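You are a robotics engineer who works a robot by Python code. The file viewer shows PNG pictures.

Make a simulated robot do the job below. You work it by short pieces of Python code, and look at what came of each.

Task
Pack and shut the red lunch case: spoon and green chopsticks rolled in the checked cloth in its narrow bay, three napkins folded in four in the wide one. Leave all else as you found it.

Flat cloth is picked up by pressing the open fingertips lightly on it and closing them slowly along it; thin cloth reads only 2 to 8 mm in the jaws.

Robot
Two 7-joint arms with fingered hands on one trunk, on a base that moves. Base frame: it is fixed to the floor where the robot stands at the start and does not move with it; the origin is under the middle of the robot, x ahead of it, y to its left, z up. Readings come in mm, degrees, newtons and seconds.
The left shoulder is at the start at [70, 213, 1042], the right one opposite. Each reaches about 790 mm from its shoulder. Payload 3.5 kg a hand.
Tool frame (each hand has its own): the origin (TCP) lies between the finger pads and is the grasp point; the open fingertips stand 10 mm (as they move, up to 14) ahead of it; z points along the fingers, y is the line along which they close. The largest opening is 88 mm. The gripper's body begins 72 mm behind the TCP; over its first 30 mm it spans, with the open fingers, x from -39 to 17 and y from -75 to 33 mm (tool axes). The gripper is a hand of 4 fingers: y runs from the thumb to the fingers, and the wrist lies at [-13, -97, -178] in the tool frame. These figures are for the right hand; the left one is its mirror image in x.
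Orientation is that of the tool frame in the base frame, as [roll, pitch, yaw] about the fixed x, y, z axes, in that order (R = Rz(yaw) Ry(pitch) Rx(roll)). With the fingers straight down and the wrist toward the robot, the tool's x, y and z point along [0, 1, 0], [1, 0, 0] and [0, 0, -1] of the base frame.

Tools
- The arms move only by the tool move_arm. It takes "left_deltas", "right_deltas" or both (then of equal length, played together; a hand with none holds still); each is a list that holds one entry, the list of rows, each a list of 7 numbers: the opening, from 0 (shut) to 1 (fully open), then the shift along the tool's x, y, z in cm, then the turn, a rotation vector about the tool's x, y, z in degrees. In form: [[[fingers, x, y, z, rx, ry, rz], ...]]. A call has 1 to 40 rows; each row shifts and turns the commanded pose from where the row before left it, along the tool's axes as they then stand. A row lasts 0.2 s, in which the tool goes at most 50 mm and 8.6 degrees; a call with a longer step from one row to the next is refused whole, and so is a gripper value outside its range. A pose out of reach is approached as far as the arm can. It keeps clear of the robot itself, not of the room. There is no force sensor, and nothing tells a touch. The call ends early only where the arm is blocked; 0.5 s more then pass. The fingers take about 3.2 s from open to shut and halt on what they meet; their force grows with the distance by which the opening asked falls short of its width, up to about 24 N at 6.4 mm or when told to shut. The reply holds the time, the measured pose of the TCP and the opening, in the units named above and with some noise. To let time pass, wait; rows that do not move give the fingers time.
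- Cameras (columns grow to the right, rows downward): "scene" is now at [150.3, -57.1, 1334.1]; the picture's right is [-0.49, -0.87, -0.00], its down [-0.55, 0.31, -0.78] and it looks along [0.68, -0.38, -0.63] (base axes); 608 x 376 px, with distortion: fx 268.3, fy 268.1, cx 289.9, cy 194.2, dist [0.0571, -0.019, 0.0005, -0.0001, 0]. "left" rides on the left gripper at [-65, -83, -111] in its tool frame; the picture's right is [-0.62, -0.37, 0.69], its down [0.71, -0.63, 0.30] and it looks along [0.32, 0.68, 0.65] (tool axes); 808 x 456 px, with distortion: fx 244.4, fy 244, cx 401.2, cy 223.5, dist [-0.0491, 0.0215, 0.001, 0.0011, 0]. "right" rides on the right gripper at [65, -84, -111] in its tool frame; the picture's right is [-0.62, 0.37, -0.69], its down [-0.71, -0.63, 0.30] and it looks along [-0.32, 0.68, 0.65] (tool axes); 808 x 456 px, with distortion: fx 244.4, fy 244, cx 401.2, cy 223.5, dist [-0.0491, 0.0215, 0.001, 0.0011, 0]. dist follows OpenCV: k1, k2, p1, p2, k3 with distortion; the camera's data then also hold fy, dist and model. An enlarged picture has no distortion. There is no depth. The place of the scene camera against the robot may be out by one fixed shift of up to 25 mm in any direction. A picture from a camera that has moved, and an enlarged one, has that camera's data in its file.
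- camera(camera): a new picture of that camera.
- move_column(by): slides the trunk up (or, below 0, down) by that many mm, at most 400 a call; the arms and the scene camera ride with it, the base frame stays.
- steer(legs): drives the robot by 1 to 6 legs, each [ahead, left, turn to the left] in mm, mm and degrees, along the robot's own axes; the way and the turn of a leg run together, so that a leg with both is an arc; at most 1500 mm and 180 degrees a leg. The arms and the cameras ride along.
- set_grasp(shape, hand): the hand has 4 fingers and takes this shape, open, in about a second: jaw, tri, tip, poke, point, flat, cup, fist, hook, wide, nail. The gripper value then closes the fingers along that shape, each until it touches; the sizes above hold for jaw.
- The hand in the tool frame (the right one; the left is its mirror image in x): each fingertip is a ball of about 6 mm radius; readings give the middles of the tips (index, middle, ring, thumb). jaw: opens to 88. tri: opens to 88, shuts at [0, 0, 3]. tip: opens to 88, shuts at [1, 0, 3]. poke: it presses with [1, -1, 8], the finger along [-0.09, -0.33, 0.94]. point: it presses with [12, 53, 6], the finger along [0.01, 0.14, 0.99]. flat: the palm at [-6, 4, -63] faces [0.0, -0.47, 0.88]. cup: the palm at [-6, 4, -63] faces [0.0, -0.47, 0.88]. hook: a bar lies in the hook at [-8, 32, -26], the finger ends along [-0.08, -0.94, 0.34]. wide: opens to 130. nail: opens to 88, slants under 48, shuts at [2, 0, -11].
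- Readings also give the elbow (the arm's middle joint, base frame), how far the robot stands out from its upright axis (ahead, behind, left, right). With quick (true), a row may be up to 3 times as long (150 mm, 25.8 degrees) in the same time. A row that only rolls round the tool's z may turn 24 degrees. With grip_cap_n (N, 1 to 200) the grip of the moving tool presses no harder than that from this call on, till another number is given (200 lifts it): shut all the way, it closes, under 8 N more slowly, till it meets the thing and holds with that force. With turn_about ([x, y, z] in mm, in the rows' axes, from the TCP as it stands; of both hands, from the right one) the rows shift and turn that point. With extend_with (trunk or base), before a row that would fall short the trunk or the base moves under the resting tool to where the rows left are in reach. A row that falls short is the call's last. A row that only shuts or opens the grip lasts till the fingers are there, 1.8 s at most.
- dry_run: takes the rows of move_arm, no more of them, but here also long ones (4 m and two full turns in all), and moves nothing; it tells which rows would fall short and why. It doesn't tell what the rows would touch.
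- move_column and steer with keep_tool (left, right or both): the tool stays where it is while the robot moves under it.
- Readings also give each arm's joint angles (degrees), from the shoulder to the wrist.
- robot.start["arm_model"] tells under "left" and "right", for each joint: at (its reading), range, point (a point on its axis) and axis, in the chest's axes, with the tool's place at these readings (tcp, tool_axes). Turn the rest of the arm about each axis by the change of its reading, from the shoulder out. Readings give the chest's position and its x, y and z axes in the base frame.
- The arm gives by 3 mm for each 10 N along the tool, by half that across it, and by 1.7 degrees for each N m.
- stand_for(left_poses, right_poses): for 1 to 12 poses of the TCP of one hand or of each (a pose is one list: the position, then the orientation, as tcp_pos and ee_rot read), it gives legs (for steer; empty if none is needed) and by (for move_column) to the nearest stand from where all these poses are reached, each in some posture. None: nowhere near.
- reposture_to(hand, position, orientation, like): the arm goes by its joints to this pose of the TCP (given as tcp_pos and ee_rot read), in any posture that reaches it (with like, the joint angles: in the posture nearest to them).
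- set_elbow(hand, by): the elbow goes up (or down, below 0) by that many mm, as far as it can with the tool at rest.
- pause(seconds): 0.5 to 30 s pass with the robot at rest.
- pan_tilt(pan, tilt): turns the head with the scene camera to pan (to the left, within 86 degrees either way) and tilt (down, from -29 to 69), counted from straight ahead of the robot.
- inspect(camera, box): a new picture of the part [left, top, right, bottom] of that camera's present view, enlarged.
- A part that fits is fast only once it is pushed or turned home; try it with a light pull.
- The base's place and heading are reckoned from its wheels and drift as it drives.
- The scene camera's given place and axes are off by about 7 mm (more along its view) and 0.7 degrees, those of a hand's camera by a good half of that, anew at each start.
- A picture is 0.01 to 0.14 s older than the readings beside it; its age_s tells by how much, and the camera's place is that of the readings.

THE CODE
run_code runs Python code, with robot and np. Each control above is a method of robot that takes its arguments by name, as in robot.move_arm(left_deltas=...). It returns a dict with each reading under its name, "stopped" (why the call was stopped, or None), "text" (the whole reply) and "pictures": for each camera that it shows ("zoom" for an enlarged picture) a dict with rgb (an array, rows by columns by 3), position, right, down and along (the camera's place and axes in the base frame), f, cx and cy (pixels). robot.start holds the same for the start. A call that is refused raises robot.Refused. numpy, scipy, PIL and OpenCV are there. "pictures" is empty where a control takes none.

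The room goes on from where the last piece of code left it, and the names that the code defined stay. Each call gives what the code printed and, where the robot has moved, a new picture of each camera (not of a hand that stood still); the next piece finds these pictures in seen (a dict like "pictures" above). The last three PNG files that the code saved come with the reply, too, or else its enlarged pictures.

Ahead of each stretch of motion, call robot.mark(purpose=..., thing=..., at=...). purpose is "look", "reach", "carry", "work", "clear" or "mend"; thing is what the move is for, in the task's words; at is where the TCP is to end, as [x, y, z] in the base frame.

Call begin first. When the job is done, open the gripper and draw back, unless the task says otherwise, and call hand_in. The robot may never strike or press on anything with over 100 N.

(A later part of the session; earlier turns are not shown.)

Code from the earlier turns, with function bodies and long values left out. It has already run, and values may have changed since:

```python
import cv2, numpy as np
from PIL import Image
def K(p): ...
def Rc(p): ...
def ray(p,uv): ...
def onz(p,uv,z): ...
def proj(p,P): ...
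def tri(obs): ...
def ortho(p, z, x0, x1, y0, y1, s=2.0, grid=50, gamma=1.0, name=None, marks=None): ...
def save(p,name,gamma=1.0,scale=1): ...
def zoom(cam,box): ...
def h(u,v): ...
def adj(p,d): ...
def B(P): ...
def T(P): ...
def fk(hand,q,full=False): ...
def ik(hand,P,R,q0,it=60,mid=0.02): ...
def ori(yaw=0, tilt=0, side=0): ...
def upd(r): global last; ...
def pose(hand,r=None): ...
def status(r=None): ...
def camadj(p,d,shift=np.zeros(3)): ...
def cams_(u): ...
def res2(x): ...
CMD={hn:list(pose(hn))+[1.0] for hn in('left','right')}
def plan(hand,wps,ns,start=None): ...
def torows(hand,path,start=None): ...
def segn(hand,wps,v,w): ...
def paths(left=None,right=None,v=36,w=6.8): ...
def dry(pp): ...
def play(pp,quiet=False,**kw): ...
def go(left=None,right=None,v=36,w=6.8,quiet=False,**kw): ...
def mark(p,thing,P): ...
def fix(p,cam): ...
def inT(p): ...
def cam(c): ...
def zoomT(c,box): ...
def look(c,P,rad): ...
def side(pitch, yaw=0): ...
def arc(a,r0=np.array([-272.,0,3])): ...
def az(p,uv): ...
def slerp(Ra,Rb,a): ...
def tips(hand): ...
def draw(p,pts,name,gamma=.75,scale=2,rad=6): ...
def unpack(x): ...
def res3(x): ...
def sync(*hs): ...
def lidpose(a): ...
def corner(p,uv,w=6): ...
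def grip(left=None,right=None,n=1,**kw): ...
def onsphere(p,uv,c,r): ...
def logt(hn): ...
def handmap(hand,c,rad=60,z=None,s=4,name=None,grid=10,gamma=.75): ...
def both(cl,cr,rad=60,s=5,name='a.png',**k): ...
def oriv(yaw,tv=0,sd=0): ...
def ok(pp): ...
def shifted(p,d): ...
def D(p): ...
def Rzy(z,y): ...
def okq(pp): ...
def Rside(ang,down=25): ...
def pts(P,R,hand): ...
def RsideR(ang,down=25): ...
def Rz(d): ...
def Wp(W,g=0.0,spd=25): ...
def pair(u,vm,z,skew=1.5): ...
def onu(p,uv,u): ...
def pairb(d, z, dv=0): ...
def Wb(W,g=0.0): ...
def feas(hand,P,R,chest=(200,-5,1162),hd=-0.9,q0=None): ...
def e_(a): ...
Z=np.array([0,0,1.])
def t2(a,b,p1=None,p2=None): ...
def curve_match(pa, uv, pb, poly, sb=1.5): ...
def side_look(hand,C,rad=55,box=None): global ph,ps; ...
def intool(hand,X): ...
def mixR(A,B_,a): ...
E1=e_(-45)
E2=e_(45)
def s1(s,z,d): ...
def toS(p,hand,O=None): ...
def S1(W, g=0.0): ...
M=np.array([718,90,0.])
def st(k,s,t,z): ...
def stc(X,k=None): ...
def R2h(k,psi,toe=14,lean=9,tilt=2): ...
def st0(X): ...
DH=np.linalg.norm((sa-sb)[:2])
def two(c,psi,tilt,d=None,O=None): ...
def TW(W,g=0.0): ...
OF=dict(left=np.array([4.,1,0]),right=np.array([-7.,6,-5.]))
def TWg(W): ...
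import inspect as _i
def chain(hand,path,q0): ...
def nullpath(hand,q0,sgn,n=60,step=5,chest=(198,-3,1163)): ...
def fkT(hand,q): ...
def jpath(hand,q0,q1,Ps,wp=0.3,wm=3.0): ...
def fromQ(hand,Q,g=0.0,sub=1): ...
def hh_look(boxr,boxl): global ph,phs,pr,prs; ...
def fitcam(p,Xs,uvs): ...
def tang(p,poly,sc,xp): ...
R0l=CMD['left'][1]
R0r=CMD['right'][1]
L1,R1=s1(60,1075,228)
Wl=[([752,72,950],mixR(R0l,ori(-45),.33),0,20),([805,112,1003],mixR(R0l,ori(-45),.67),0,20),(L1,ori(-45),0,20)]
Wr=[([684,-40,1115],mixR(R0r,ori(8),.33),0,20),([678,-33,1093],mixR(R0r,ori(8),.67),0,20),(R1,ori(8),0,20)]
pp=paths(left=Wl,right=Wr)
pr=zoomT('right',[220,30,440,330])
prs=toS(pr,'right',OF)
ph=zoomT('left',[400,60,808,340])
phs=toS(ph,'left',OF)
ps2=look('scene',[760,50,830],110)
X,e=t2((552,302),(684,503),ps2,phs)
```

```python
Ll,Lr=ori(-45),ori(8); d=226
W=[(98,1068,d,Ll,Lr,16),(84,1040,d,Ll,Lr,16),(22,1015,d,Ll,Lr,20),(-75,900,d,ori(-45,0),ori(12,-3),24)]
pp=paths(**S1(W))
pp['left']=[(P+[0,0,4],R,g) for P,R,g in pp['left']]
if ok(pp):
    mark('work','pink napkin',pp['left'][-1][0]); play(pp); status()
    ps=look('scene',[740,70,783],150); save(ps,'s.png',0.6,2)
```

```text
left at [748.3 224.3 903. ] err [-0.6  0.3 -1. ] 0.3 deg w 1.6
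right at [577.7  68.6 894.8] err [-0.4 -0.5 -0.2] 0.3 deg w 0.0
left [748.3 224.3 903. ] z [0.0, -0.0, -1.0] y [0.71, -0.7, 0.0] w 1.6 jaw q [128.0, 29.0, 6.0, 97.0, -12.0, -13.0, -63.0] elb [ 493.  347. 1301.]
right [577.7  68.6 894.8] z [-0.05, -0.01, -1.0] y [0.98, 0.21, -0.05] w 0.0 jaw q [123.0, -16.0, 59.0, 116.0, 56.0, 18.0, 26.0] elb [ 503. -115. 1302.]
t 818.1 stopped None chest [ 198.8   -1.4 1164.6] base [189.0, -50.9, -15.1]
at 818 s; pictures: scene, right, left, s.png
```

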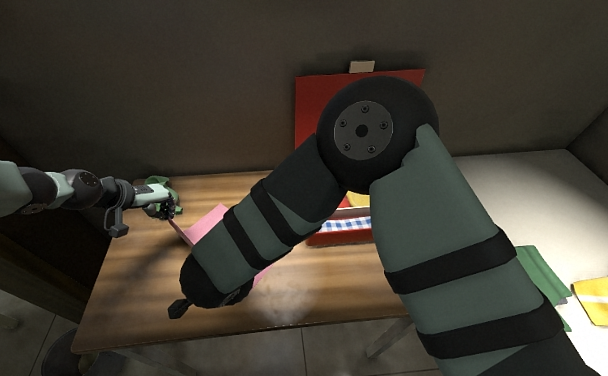

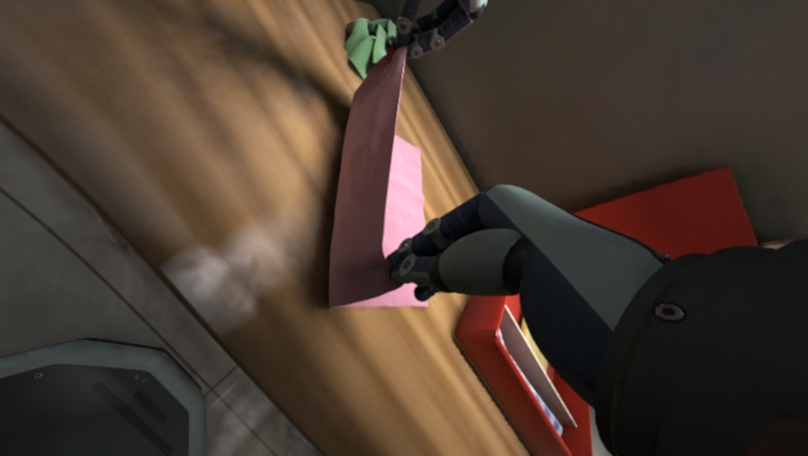

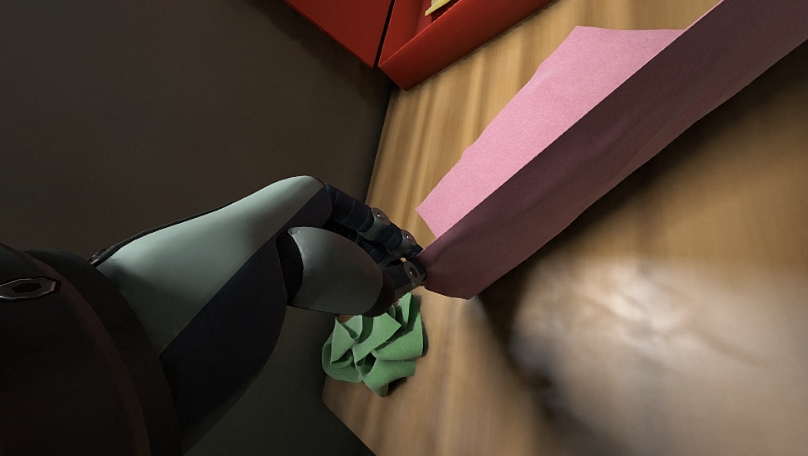

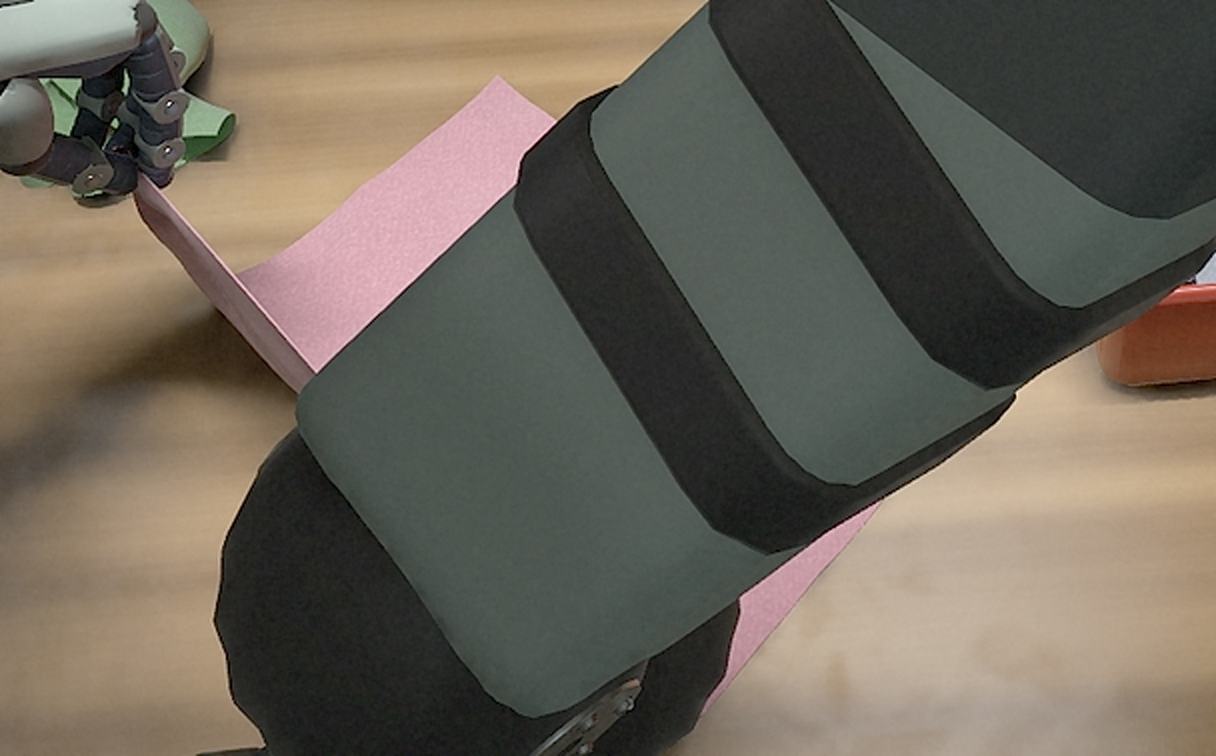

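```python
pl_=cam('left'); pr_=cam('right'); pls=toS(pl_,'left',OF); prs_=toS(pr_,'right',OF)
print('L corner scene',st0(onz(ps,h(498,75),785)),'left cam',st0(onz(pls,(416,209),785)),'right cam',st0(onz(prs_,(420,149),785)))
print('R corner left cam',st0(onz(pls,(577,26),785)),'right cam',st0(onz(prs_,(428,307),785)))
print('R edge',st0(onz(ps,h(880,507),785)),st0(onz(ps,h(705,712),787)),st0(onz(prs_,(340,306),787)))
print('L edge',st0(onz(ps,h(360,187),785)),st0(onz(ps,h(245,273),790)))
a=zoomT('left',[380,220,500,320]); save(a,'h.png',0.5,1.5)
b=zoomT('right',[350,220,470,320]); save(b,'r.png',0.5,1.5)
c=zoomT('right',[350,10,450,90]); save(c,'r2.png',0.5,1.5)
```

```text
L corner scene [ 81.2 134.8 785. ] left cam [ 81.3 133.7 785. ] right cam [ 75.1 126.7 785. ]
R corner left cam [  76.6 -125.9  785. ] right cam [  78.3 -129.5  785. ]
R edge [  35.  -125.8  785. ] [ -59.6 -129.5  787. ] [ -53.3 -132.2  787. ]
L edge [  5.7 134.8 785. ] [-51.  133.8 790. ]
at 818 s; pictures: h.png, r.png, r2.png
```

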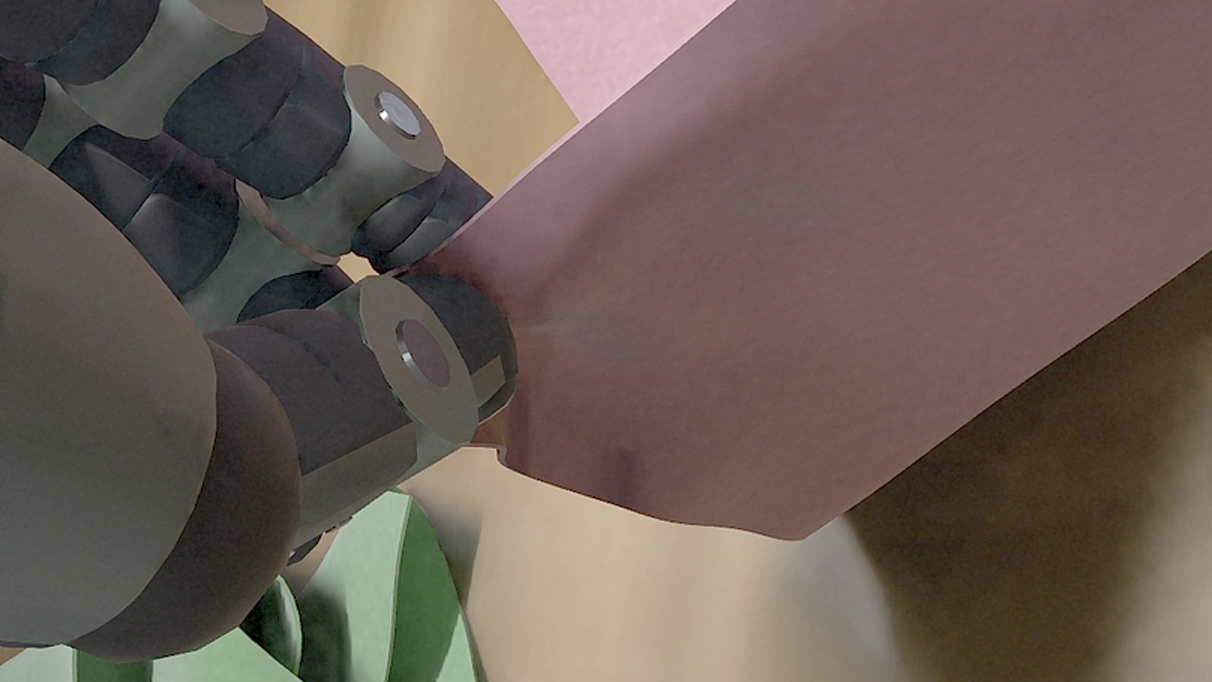

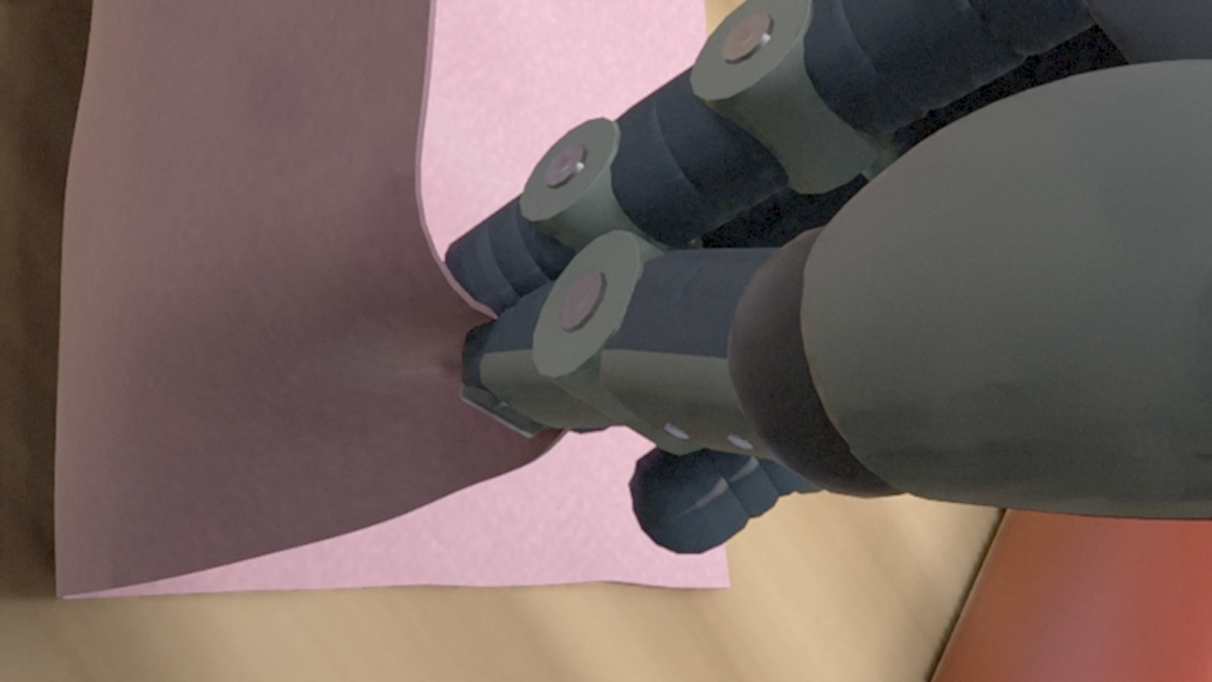

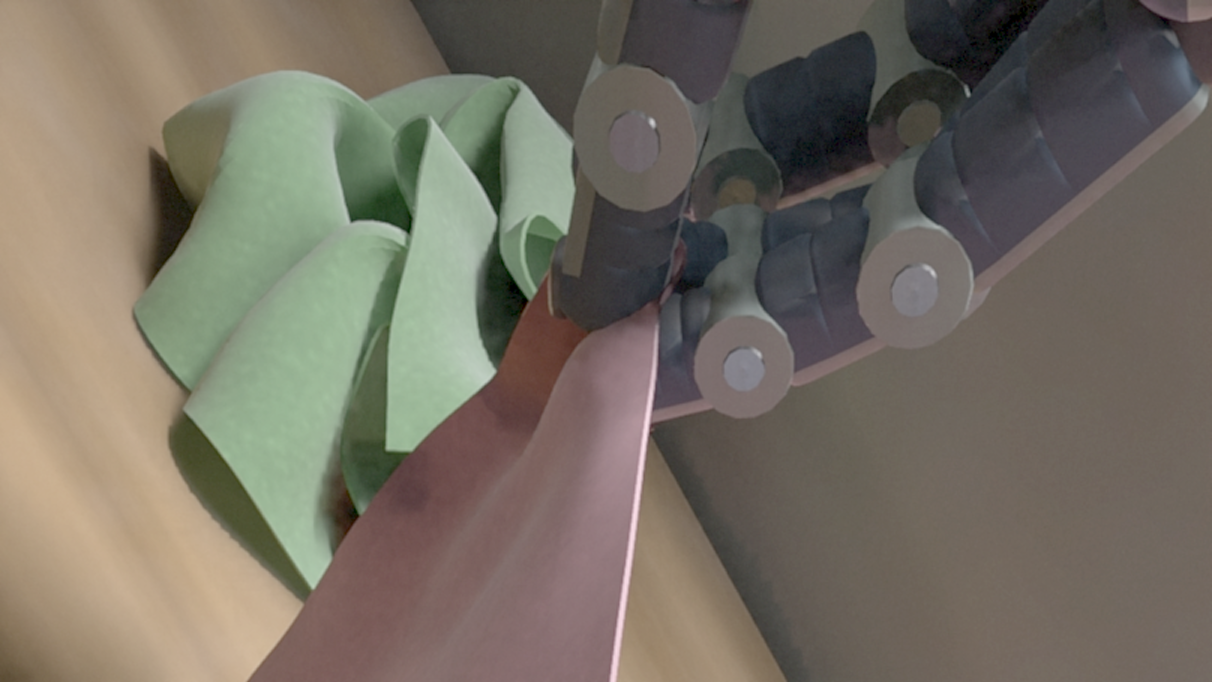

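```python
Wl=[(st('left',-28,113.5,884),ori(-45,-3),0,18),(st('left',25,114,850),ori(-45,-7),0,18),(st('left',63,114.5,804),ori(-45,-10),0,14)]
Wr=[(st('right',-31,-113,881),mixR(ori(12,-3),ori(-28,-15),.35),0,18),(st('right',19,-113,848),mixR(ori(12,-3),ori(-28,-15),.7),0,18),(st('right',55,-113,803),ori(-28,-15),0,14)]
pp=paths(left=Wl,right=Wr)
if ok(pp):
    mark('work','pink napkin',Wl[-1][0]); play(pp)
    a=zoomT('left',[330,170,560,360]); save(a,'h.png',0.7,1.5)
    b=zoomT('right',[270,170,500,360]); save(b,'r.png',0.7,1.5)
    ps=look('scene',[740,70,783],150); save(ps,'s.png',0.7,2)
```

```text
left at [847.9 126.1 802.8] err [ 0.4 -1.3 -1.2] 0.3 deg w 1.6
right at [669.4 -24.1 798. ] err [-0.6 -1.3  0. ] 0.6 deg w 0.0
at 821 s; pictures: scene, right, left, h.png, r.png, s.png
```

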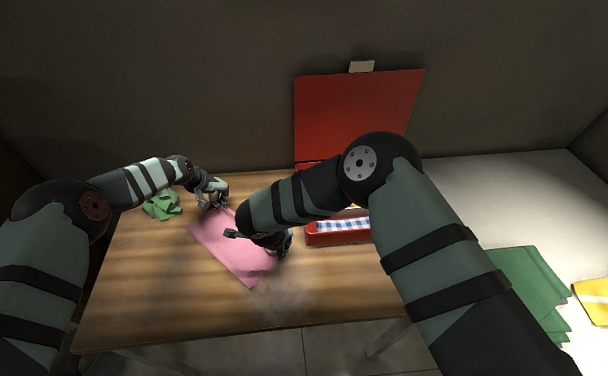

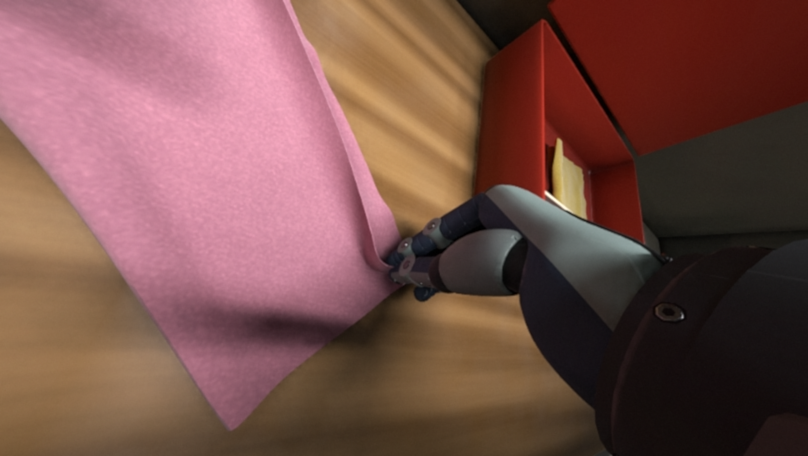

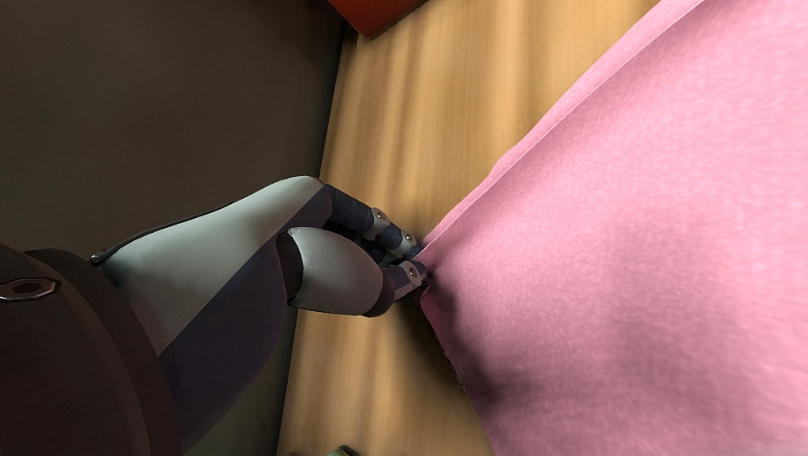

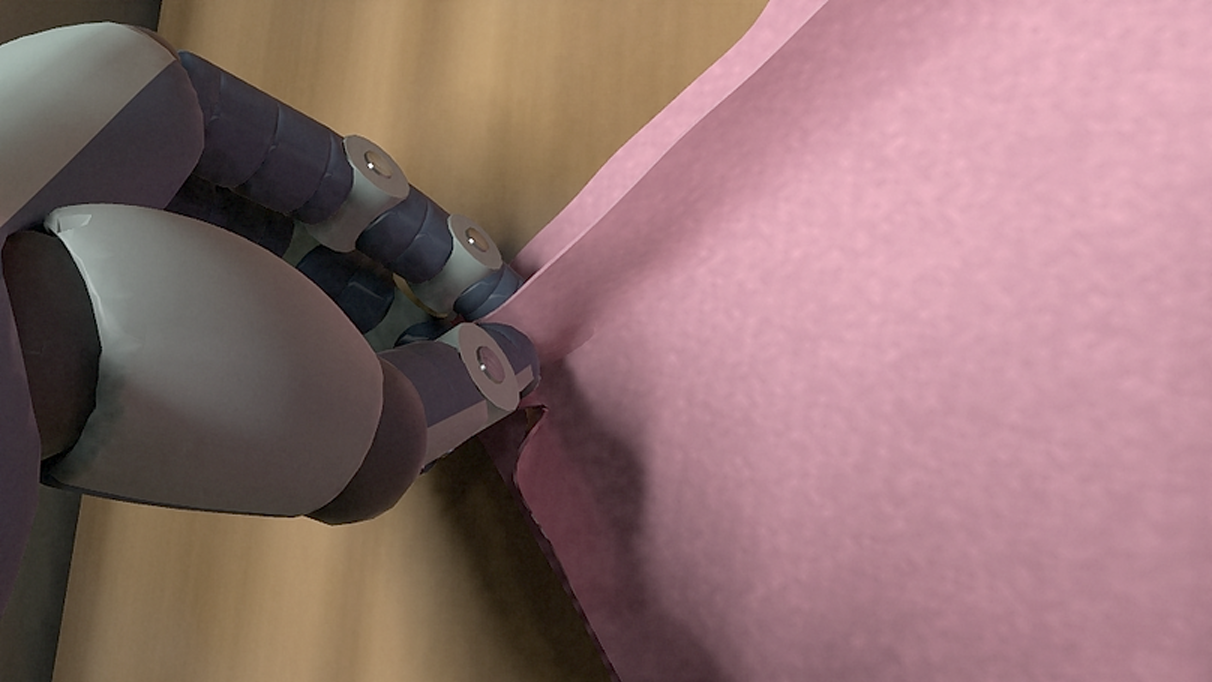

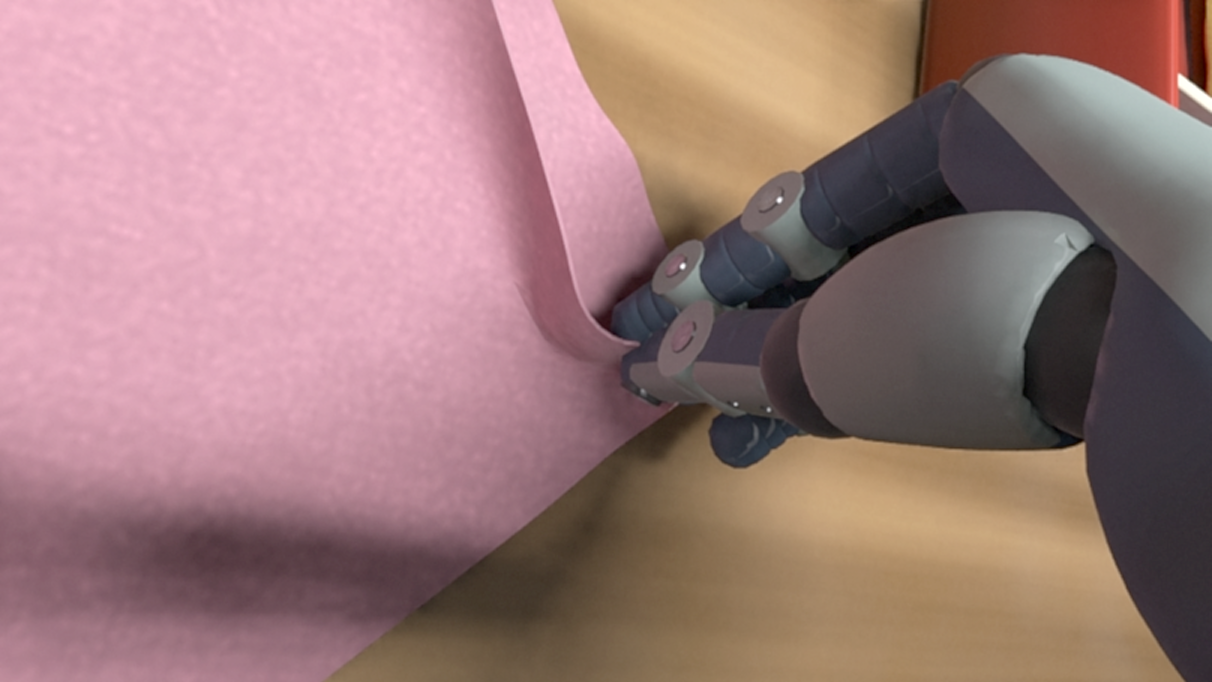

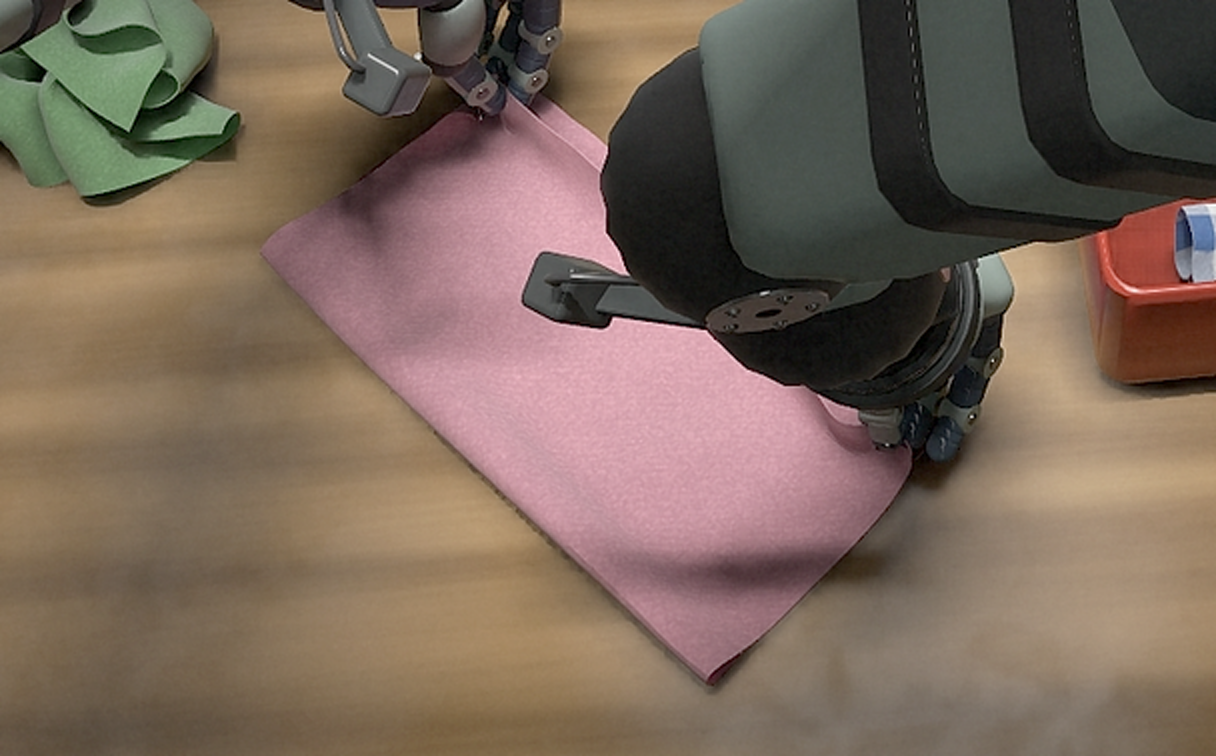

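```python
print('fold',st0(onz(ps,h(262,252),787)),st0(onz(ps,h(712,683),787)))
Pl,Rl_,_=CMD['left']; Pr,Rr_,_=CMD['right']
HL,HR=R2h('left',45,14,10,-0.5),R2h('right',45,14,10,-0.5)
Wl=[(Pl+15*E1,Rl_,0.3,None,4),(Pl+27*E1+6*Z,Rl_,0.32,None,2),(Pl+20*E1+50*Z-10*E2,mixR(Rl_,HL,.2),0.36,20),(st('left',-33,4,862),HL,0.5,24)]
Wr=[(Pr+15*E1,Rr_,0.3,None,4),(Pr+27*E1+6*Z,Rr_,0.32,None,2),(Pr+24*E1+50*Z+5*E2,mixR(Rr_,HR,.2),0.36,20),(st('right',58,3,850),HR,0.45,24)]
pp=paths(left=Wl,right=Wr); print(len(pp['left']),ok(pp))
```

```text
fold [-41.6 139.8 787. ] [ -52.3 -125.2  787. ]
20 True
at 821 s; pictures: scene
```

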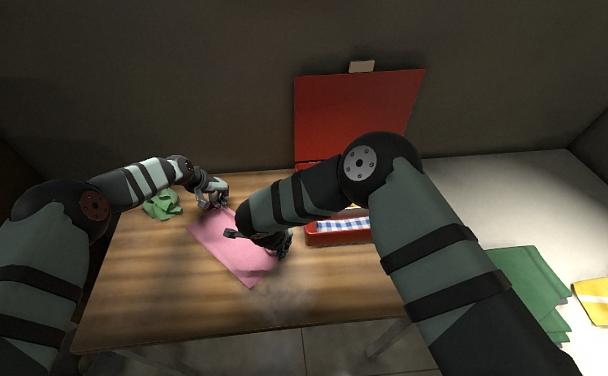

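```python
mark('clear','pink napkin',Pl+20*E1+50*Z); 
n1=9
play({k:v[:n1] for k,v in pp.items()},quiet=True)
mark('reach','pink napkin middle',Wr[-1][0]); play({k:v[n1:] for k,v in pp.items()})
def stview(p,name,z=787,s0=-90,s1_=120,t0=-170,t1=170,sc=3.0,gamma=0.8):
    ss=s1_-(np.arange(int((s1_-s0)*sc))+.5)/sc; tt=t1-(np.arange(int((t1-t0)*sc))+.5)/sc
    S_,T_=np.meshgrid(ss,tt,indexing='ij'); X=M+S_.reshape(-1,1)*E1+T_.reshape(-1,1)*E2+z*Z
    uv=proj(p,X).reshape(*S_.shape,2).astype(np.float32)
    im=cv2.remap(np.ascontiguousarray(p['rgb']),uv[...,0],uv[...,1],cv2.INTER_CUBIC); im=(255*(im/255.)**gamma).astype(np.uint8)
    ov=im.copy()
    for s in range(-200,201,20):
        r=int((s1_-s)*sc); cv2.line(ov,(0,r),(im.shape[1],r),(255,255,255),1); c=int((t1-s)*sc); cv2.line(ov,(c,0),(c,im.shape[0]),(255,255,255),1)
    im=cv2.addWeighted(ov,.25,im,.75,0)
    for s in range(-200,201,20):
        cv2.putText(im,str(s),(2,int((s1_-s)*sc)-2),0,.4,(255,255,0),1); cv2.putText(im,str(s),(int((t1-s)*sc)+2,12),0,.4,(0,255,255),1)
    Image.fromarray(im).save(name)
stview(toS(cam('left'),'left',OF),'h.png'); stview(toS(cam('right'),'right',OF),'r.png'); stview(look('scene',[740,70,783],150),'s.png')
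```

```text
left at [701.3 115.9 862. ] err [-0.2 -1.3  0. ] 0.1 deg w 43.3
right at [753.4  56.  844.3] err [-0.7 -1.1 -0.7] 0.3 deg w 38.2
at 826 s; pictures: scene, right, left, h.png, r.png, s.png
```

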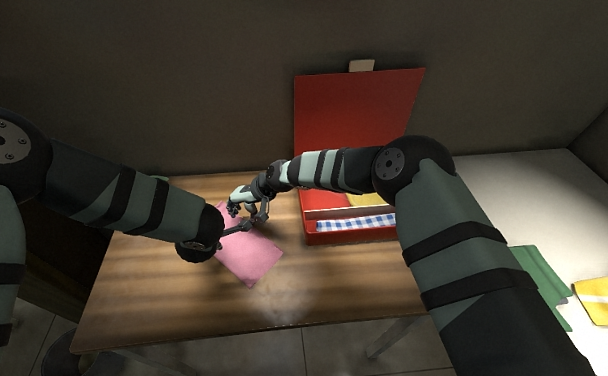

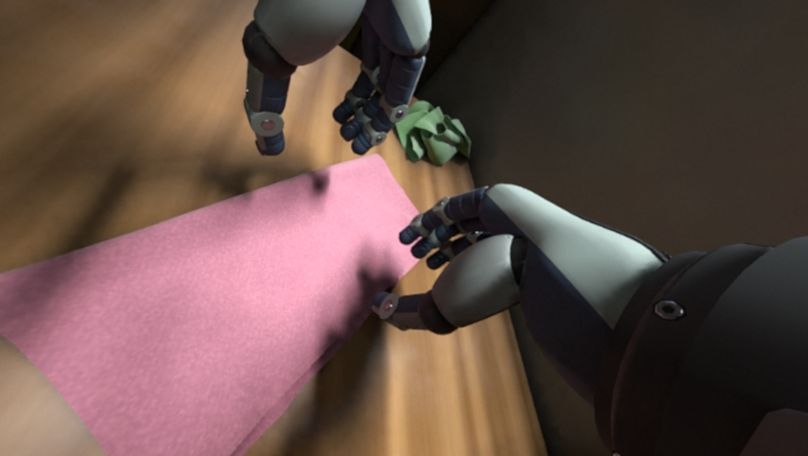

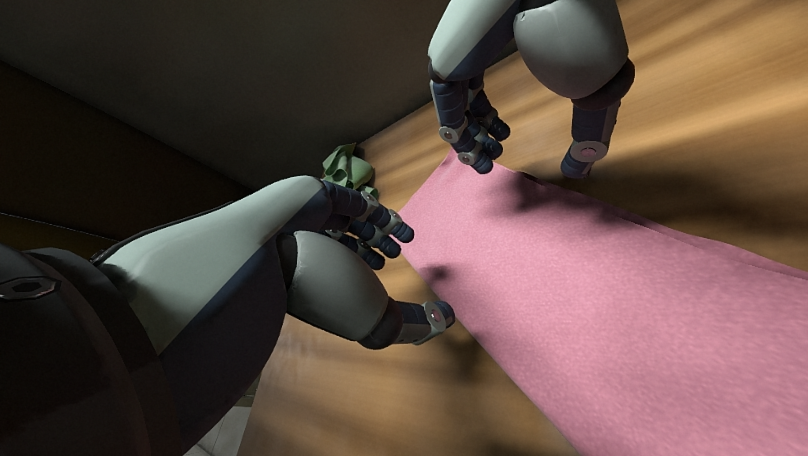

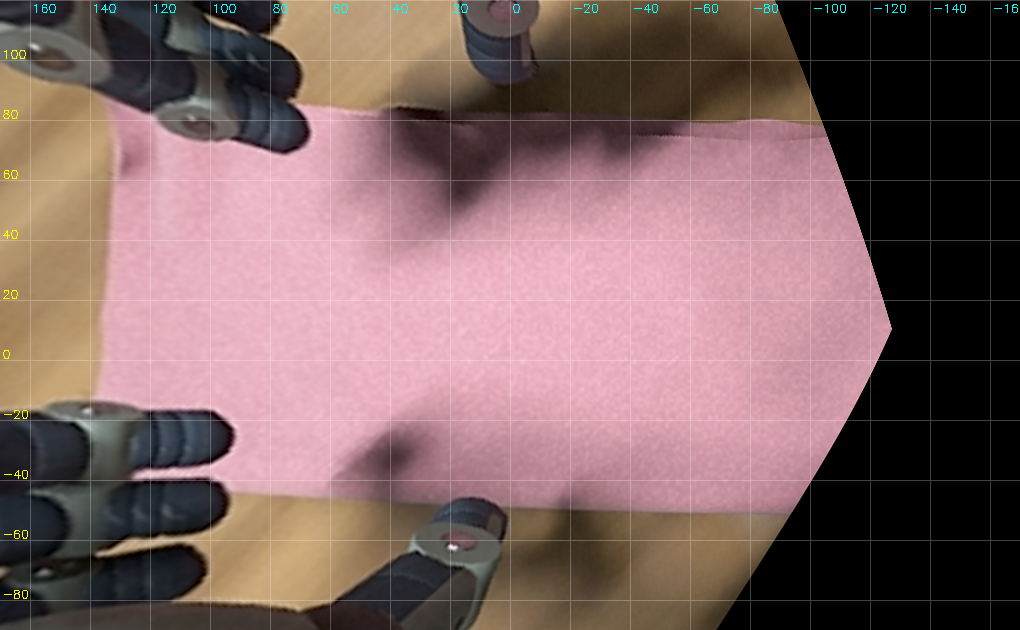

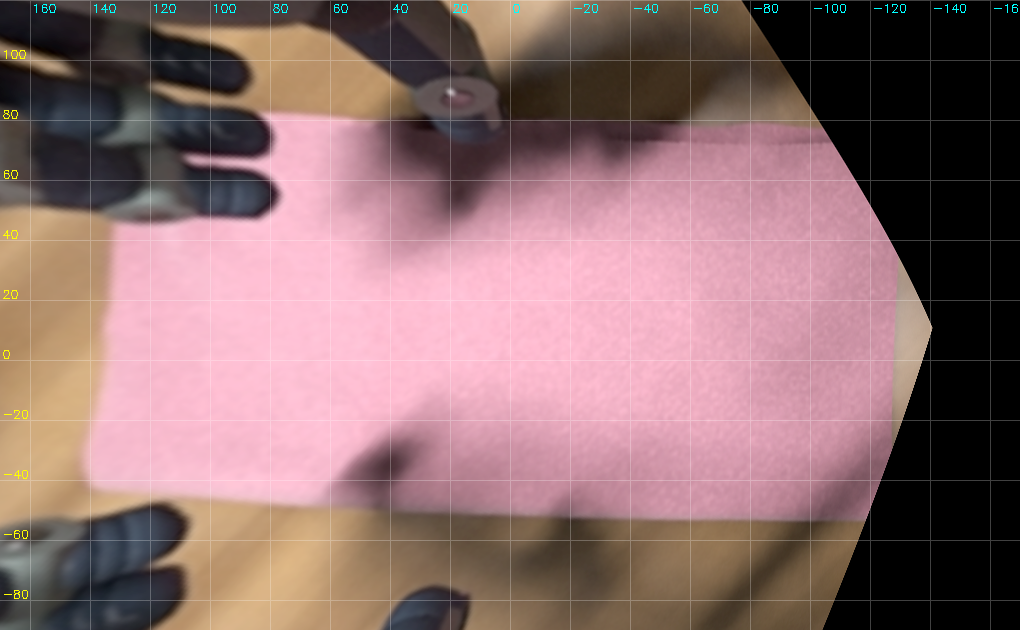

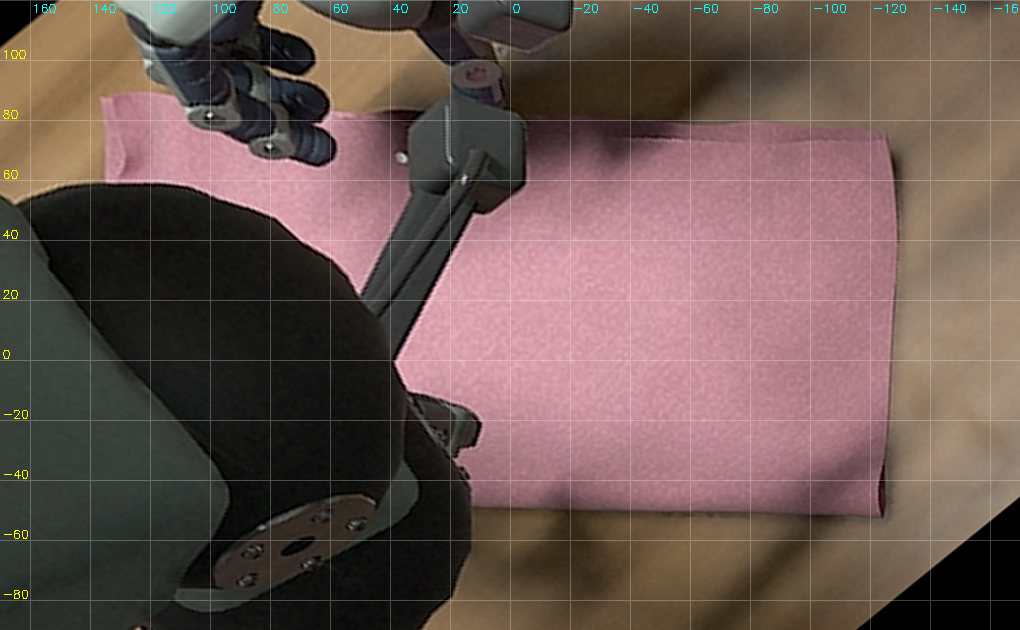

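```python
PR=st('right',59,3.5,792); PL=st('left',-31,6,790)
mark('reach','pink napkin middle',PR)
go(left=[(PL+32*Z,HL,0.5,14),(PL+25*Z,HL,0.5,None,3)],right=[(PR+12*Z,HR,0.45,14),(PR,HR,0.45,None,3)])
go(right=[(PR,HR,0.0,None,9),(PR,HR,0.0,None,2)],grip_cap_n=12)
go(right=[(PR+18*Z,HR,0.0,6)])
a=cam('left'); save(a,'h.png',0.7,1.5); b=cam('right'); save(b,'r.png',0.7,1.5)
```

```text
left at [704.  116.6 814.7] err [-0.3 -0.6 -0.3] 0.1 deg w 43.3
right at [755.   55.8 788.2] err [-0.2 -0.9  1.2] 0.2 deg w 38.6
right at [754.8  56.  787.6] err [-0.4 -0.8  0.6] 0.2 deg w 9.4
right at [755.   55.7 804.6] err [-0.2 -1.  -0.4] 0.1 deg w 7.0
at 833 s; pictures: scene, right, left, h.png, r.png
```

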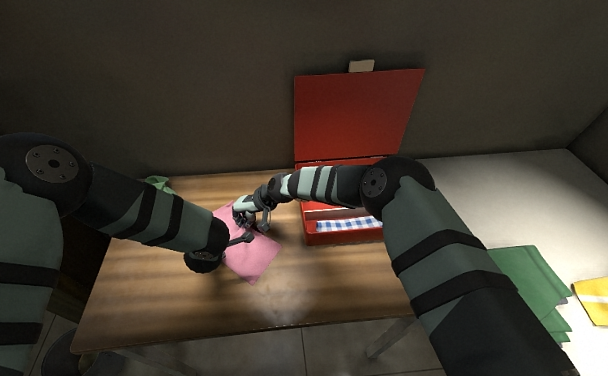

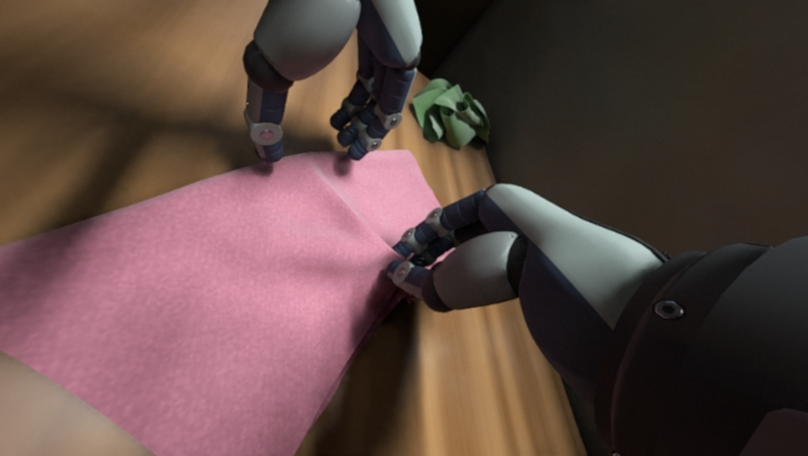

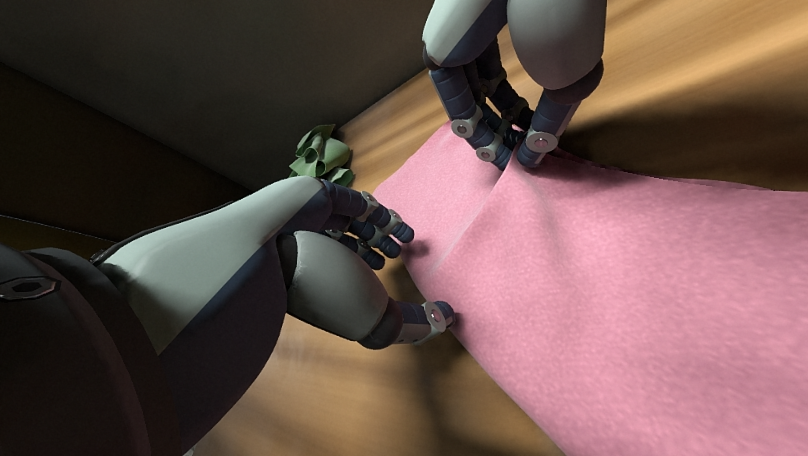

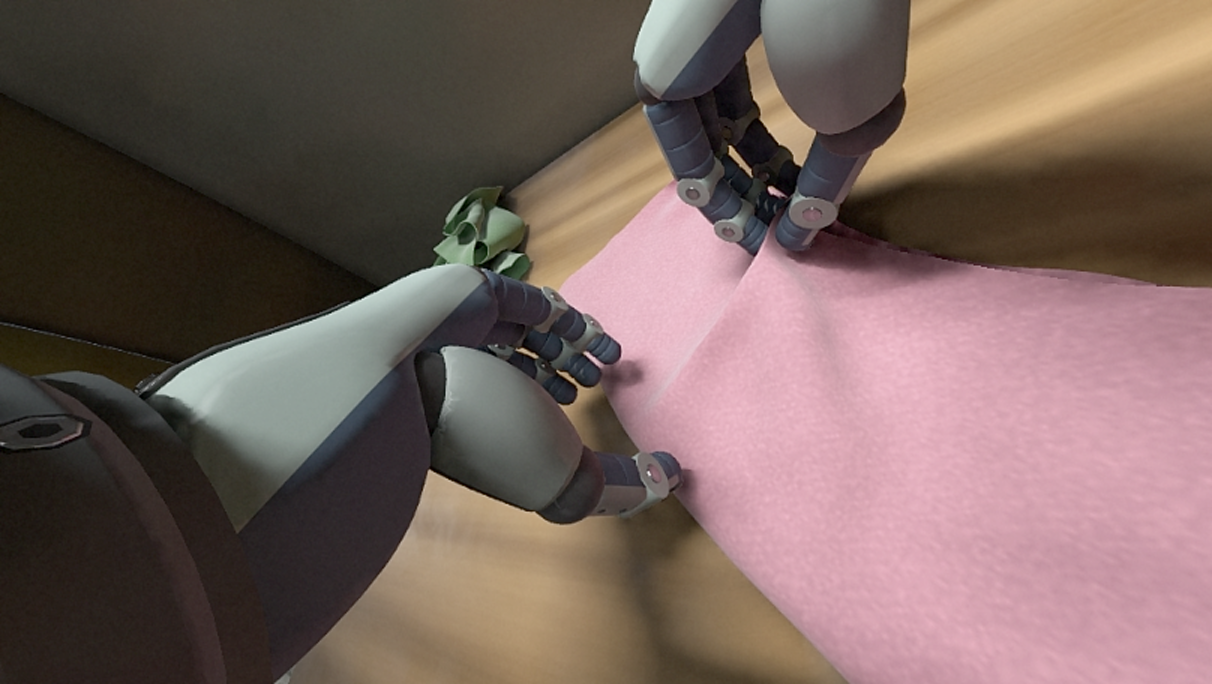

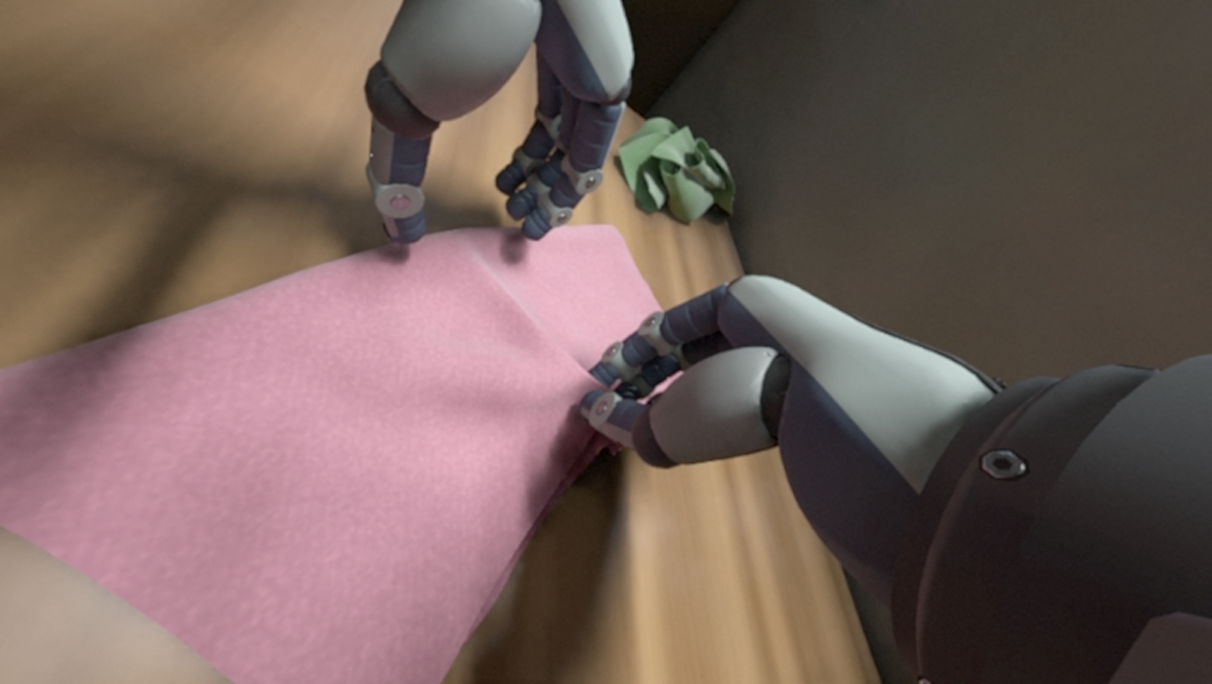

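```python
als=toS(a,'left',OF); brs=toS(b,'right',OF)
X,e=tri([(als,np.array([652,405])/1.5),(brs,np.array([470,248])/1.5)]); print('ridge',st0(X),e)
print('left end corner',st0(onz(brs,np.array([615,226])/1.5,787)),st0(onz(als,np.array([560,288])/1.5,787)))
print('fold edge near ridge',st0(onz(als,np.array([635,440])/1.5,793)),st0(onz(brs,np.array([470,228])/1.5,793)))
stview(look('scene',[740,70,783],150),'s.png')
c=zoomT('left',[480,110,600,200]); save(c,'h.png',0.5,1.5)
c=zoomT('right',[340,240,460,340]); save(c,'r.png',0.5,1.5)
```

```text
ridge [-23.2  -1.4 810.7] [0.1, 0.1]
left end corner [-13.9 138.2 787. ] [ -9.8 135.5 787. ]
fold edge near ridge [-41.4   6.6 793. ] [-41.4  21.  793. ]
at 833 s; pictures: s.png, h.png, r.png
```

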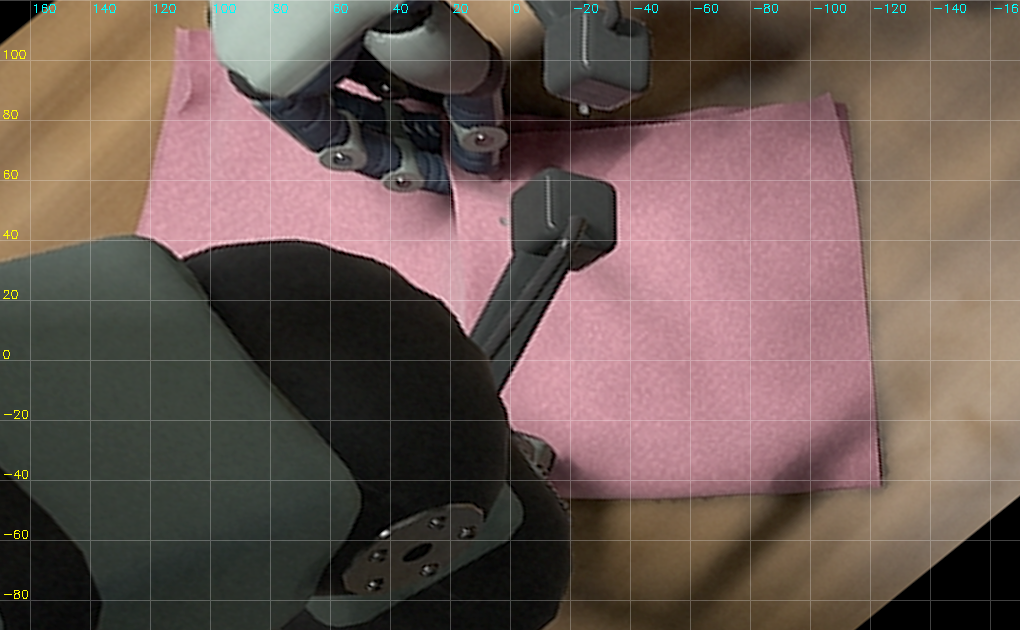

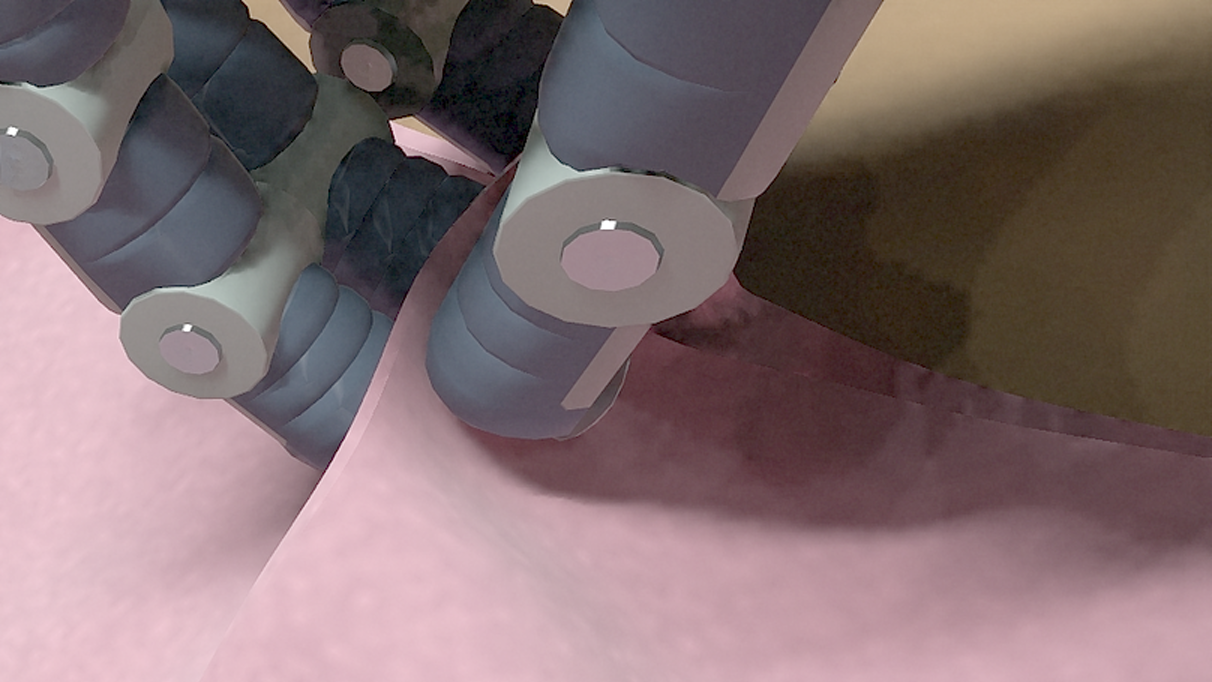

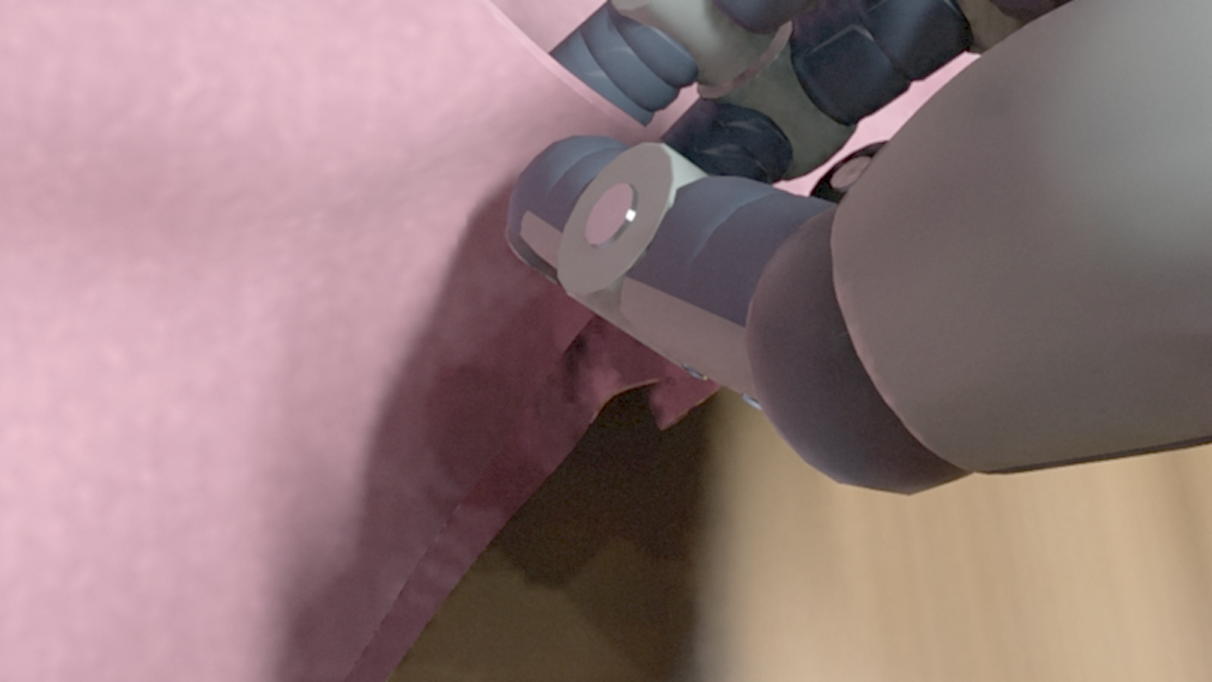

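```python
PL=st('left',-29,7,790)
mark('reach','pink napkin middle',PL)
go(left=[(PL,HL,0.5,7)])
go(left=[(PL,HL,0.0,None,10),(PL,HL,0.0,None,2)],grip_cap_n=12)
a=cam('left'); save(a,'h.png',0.7,1.5); b=cam('right'); save(b,'r.png',0.7,1.5)
print(np.linalg.norm((pose('left')[0]-OF['left']-pose('right')[0]+OF['right'])[:2]),DH)
```

```text
left at [706.5 115.9 792.6] err [ 0.  -0.6  2.6] 0.1 deg w 43.7
left at [707.  115.6 792.2] err [ 0.5 -0.9  2.2] 0.3 deg w 9.4
87.42624437846794 92.99999999999999
at 839 s; pictures: scene, left, h.png, r.png
```

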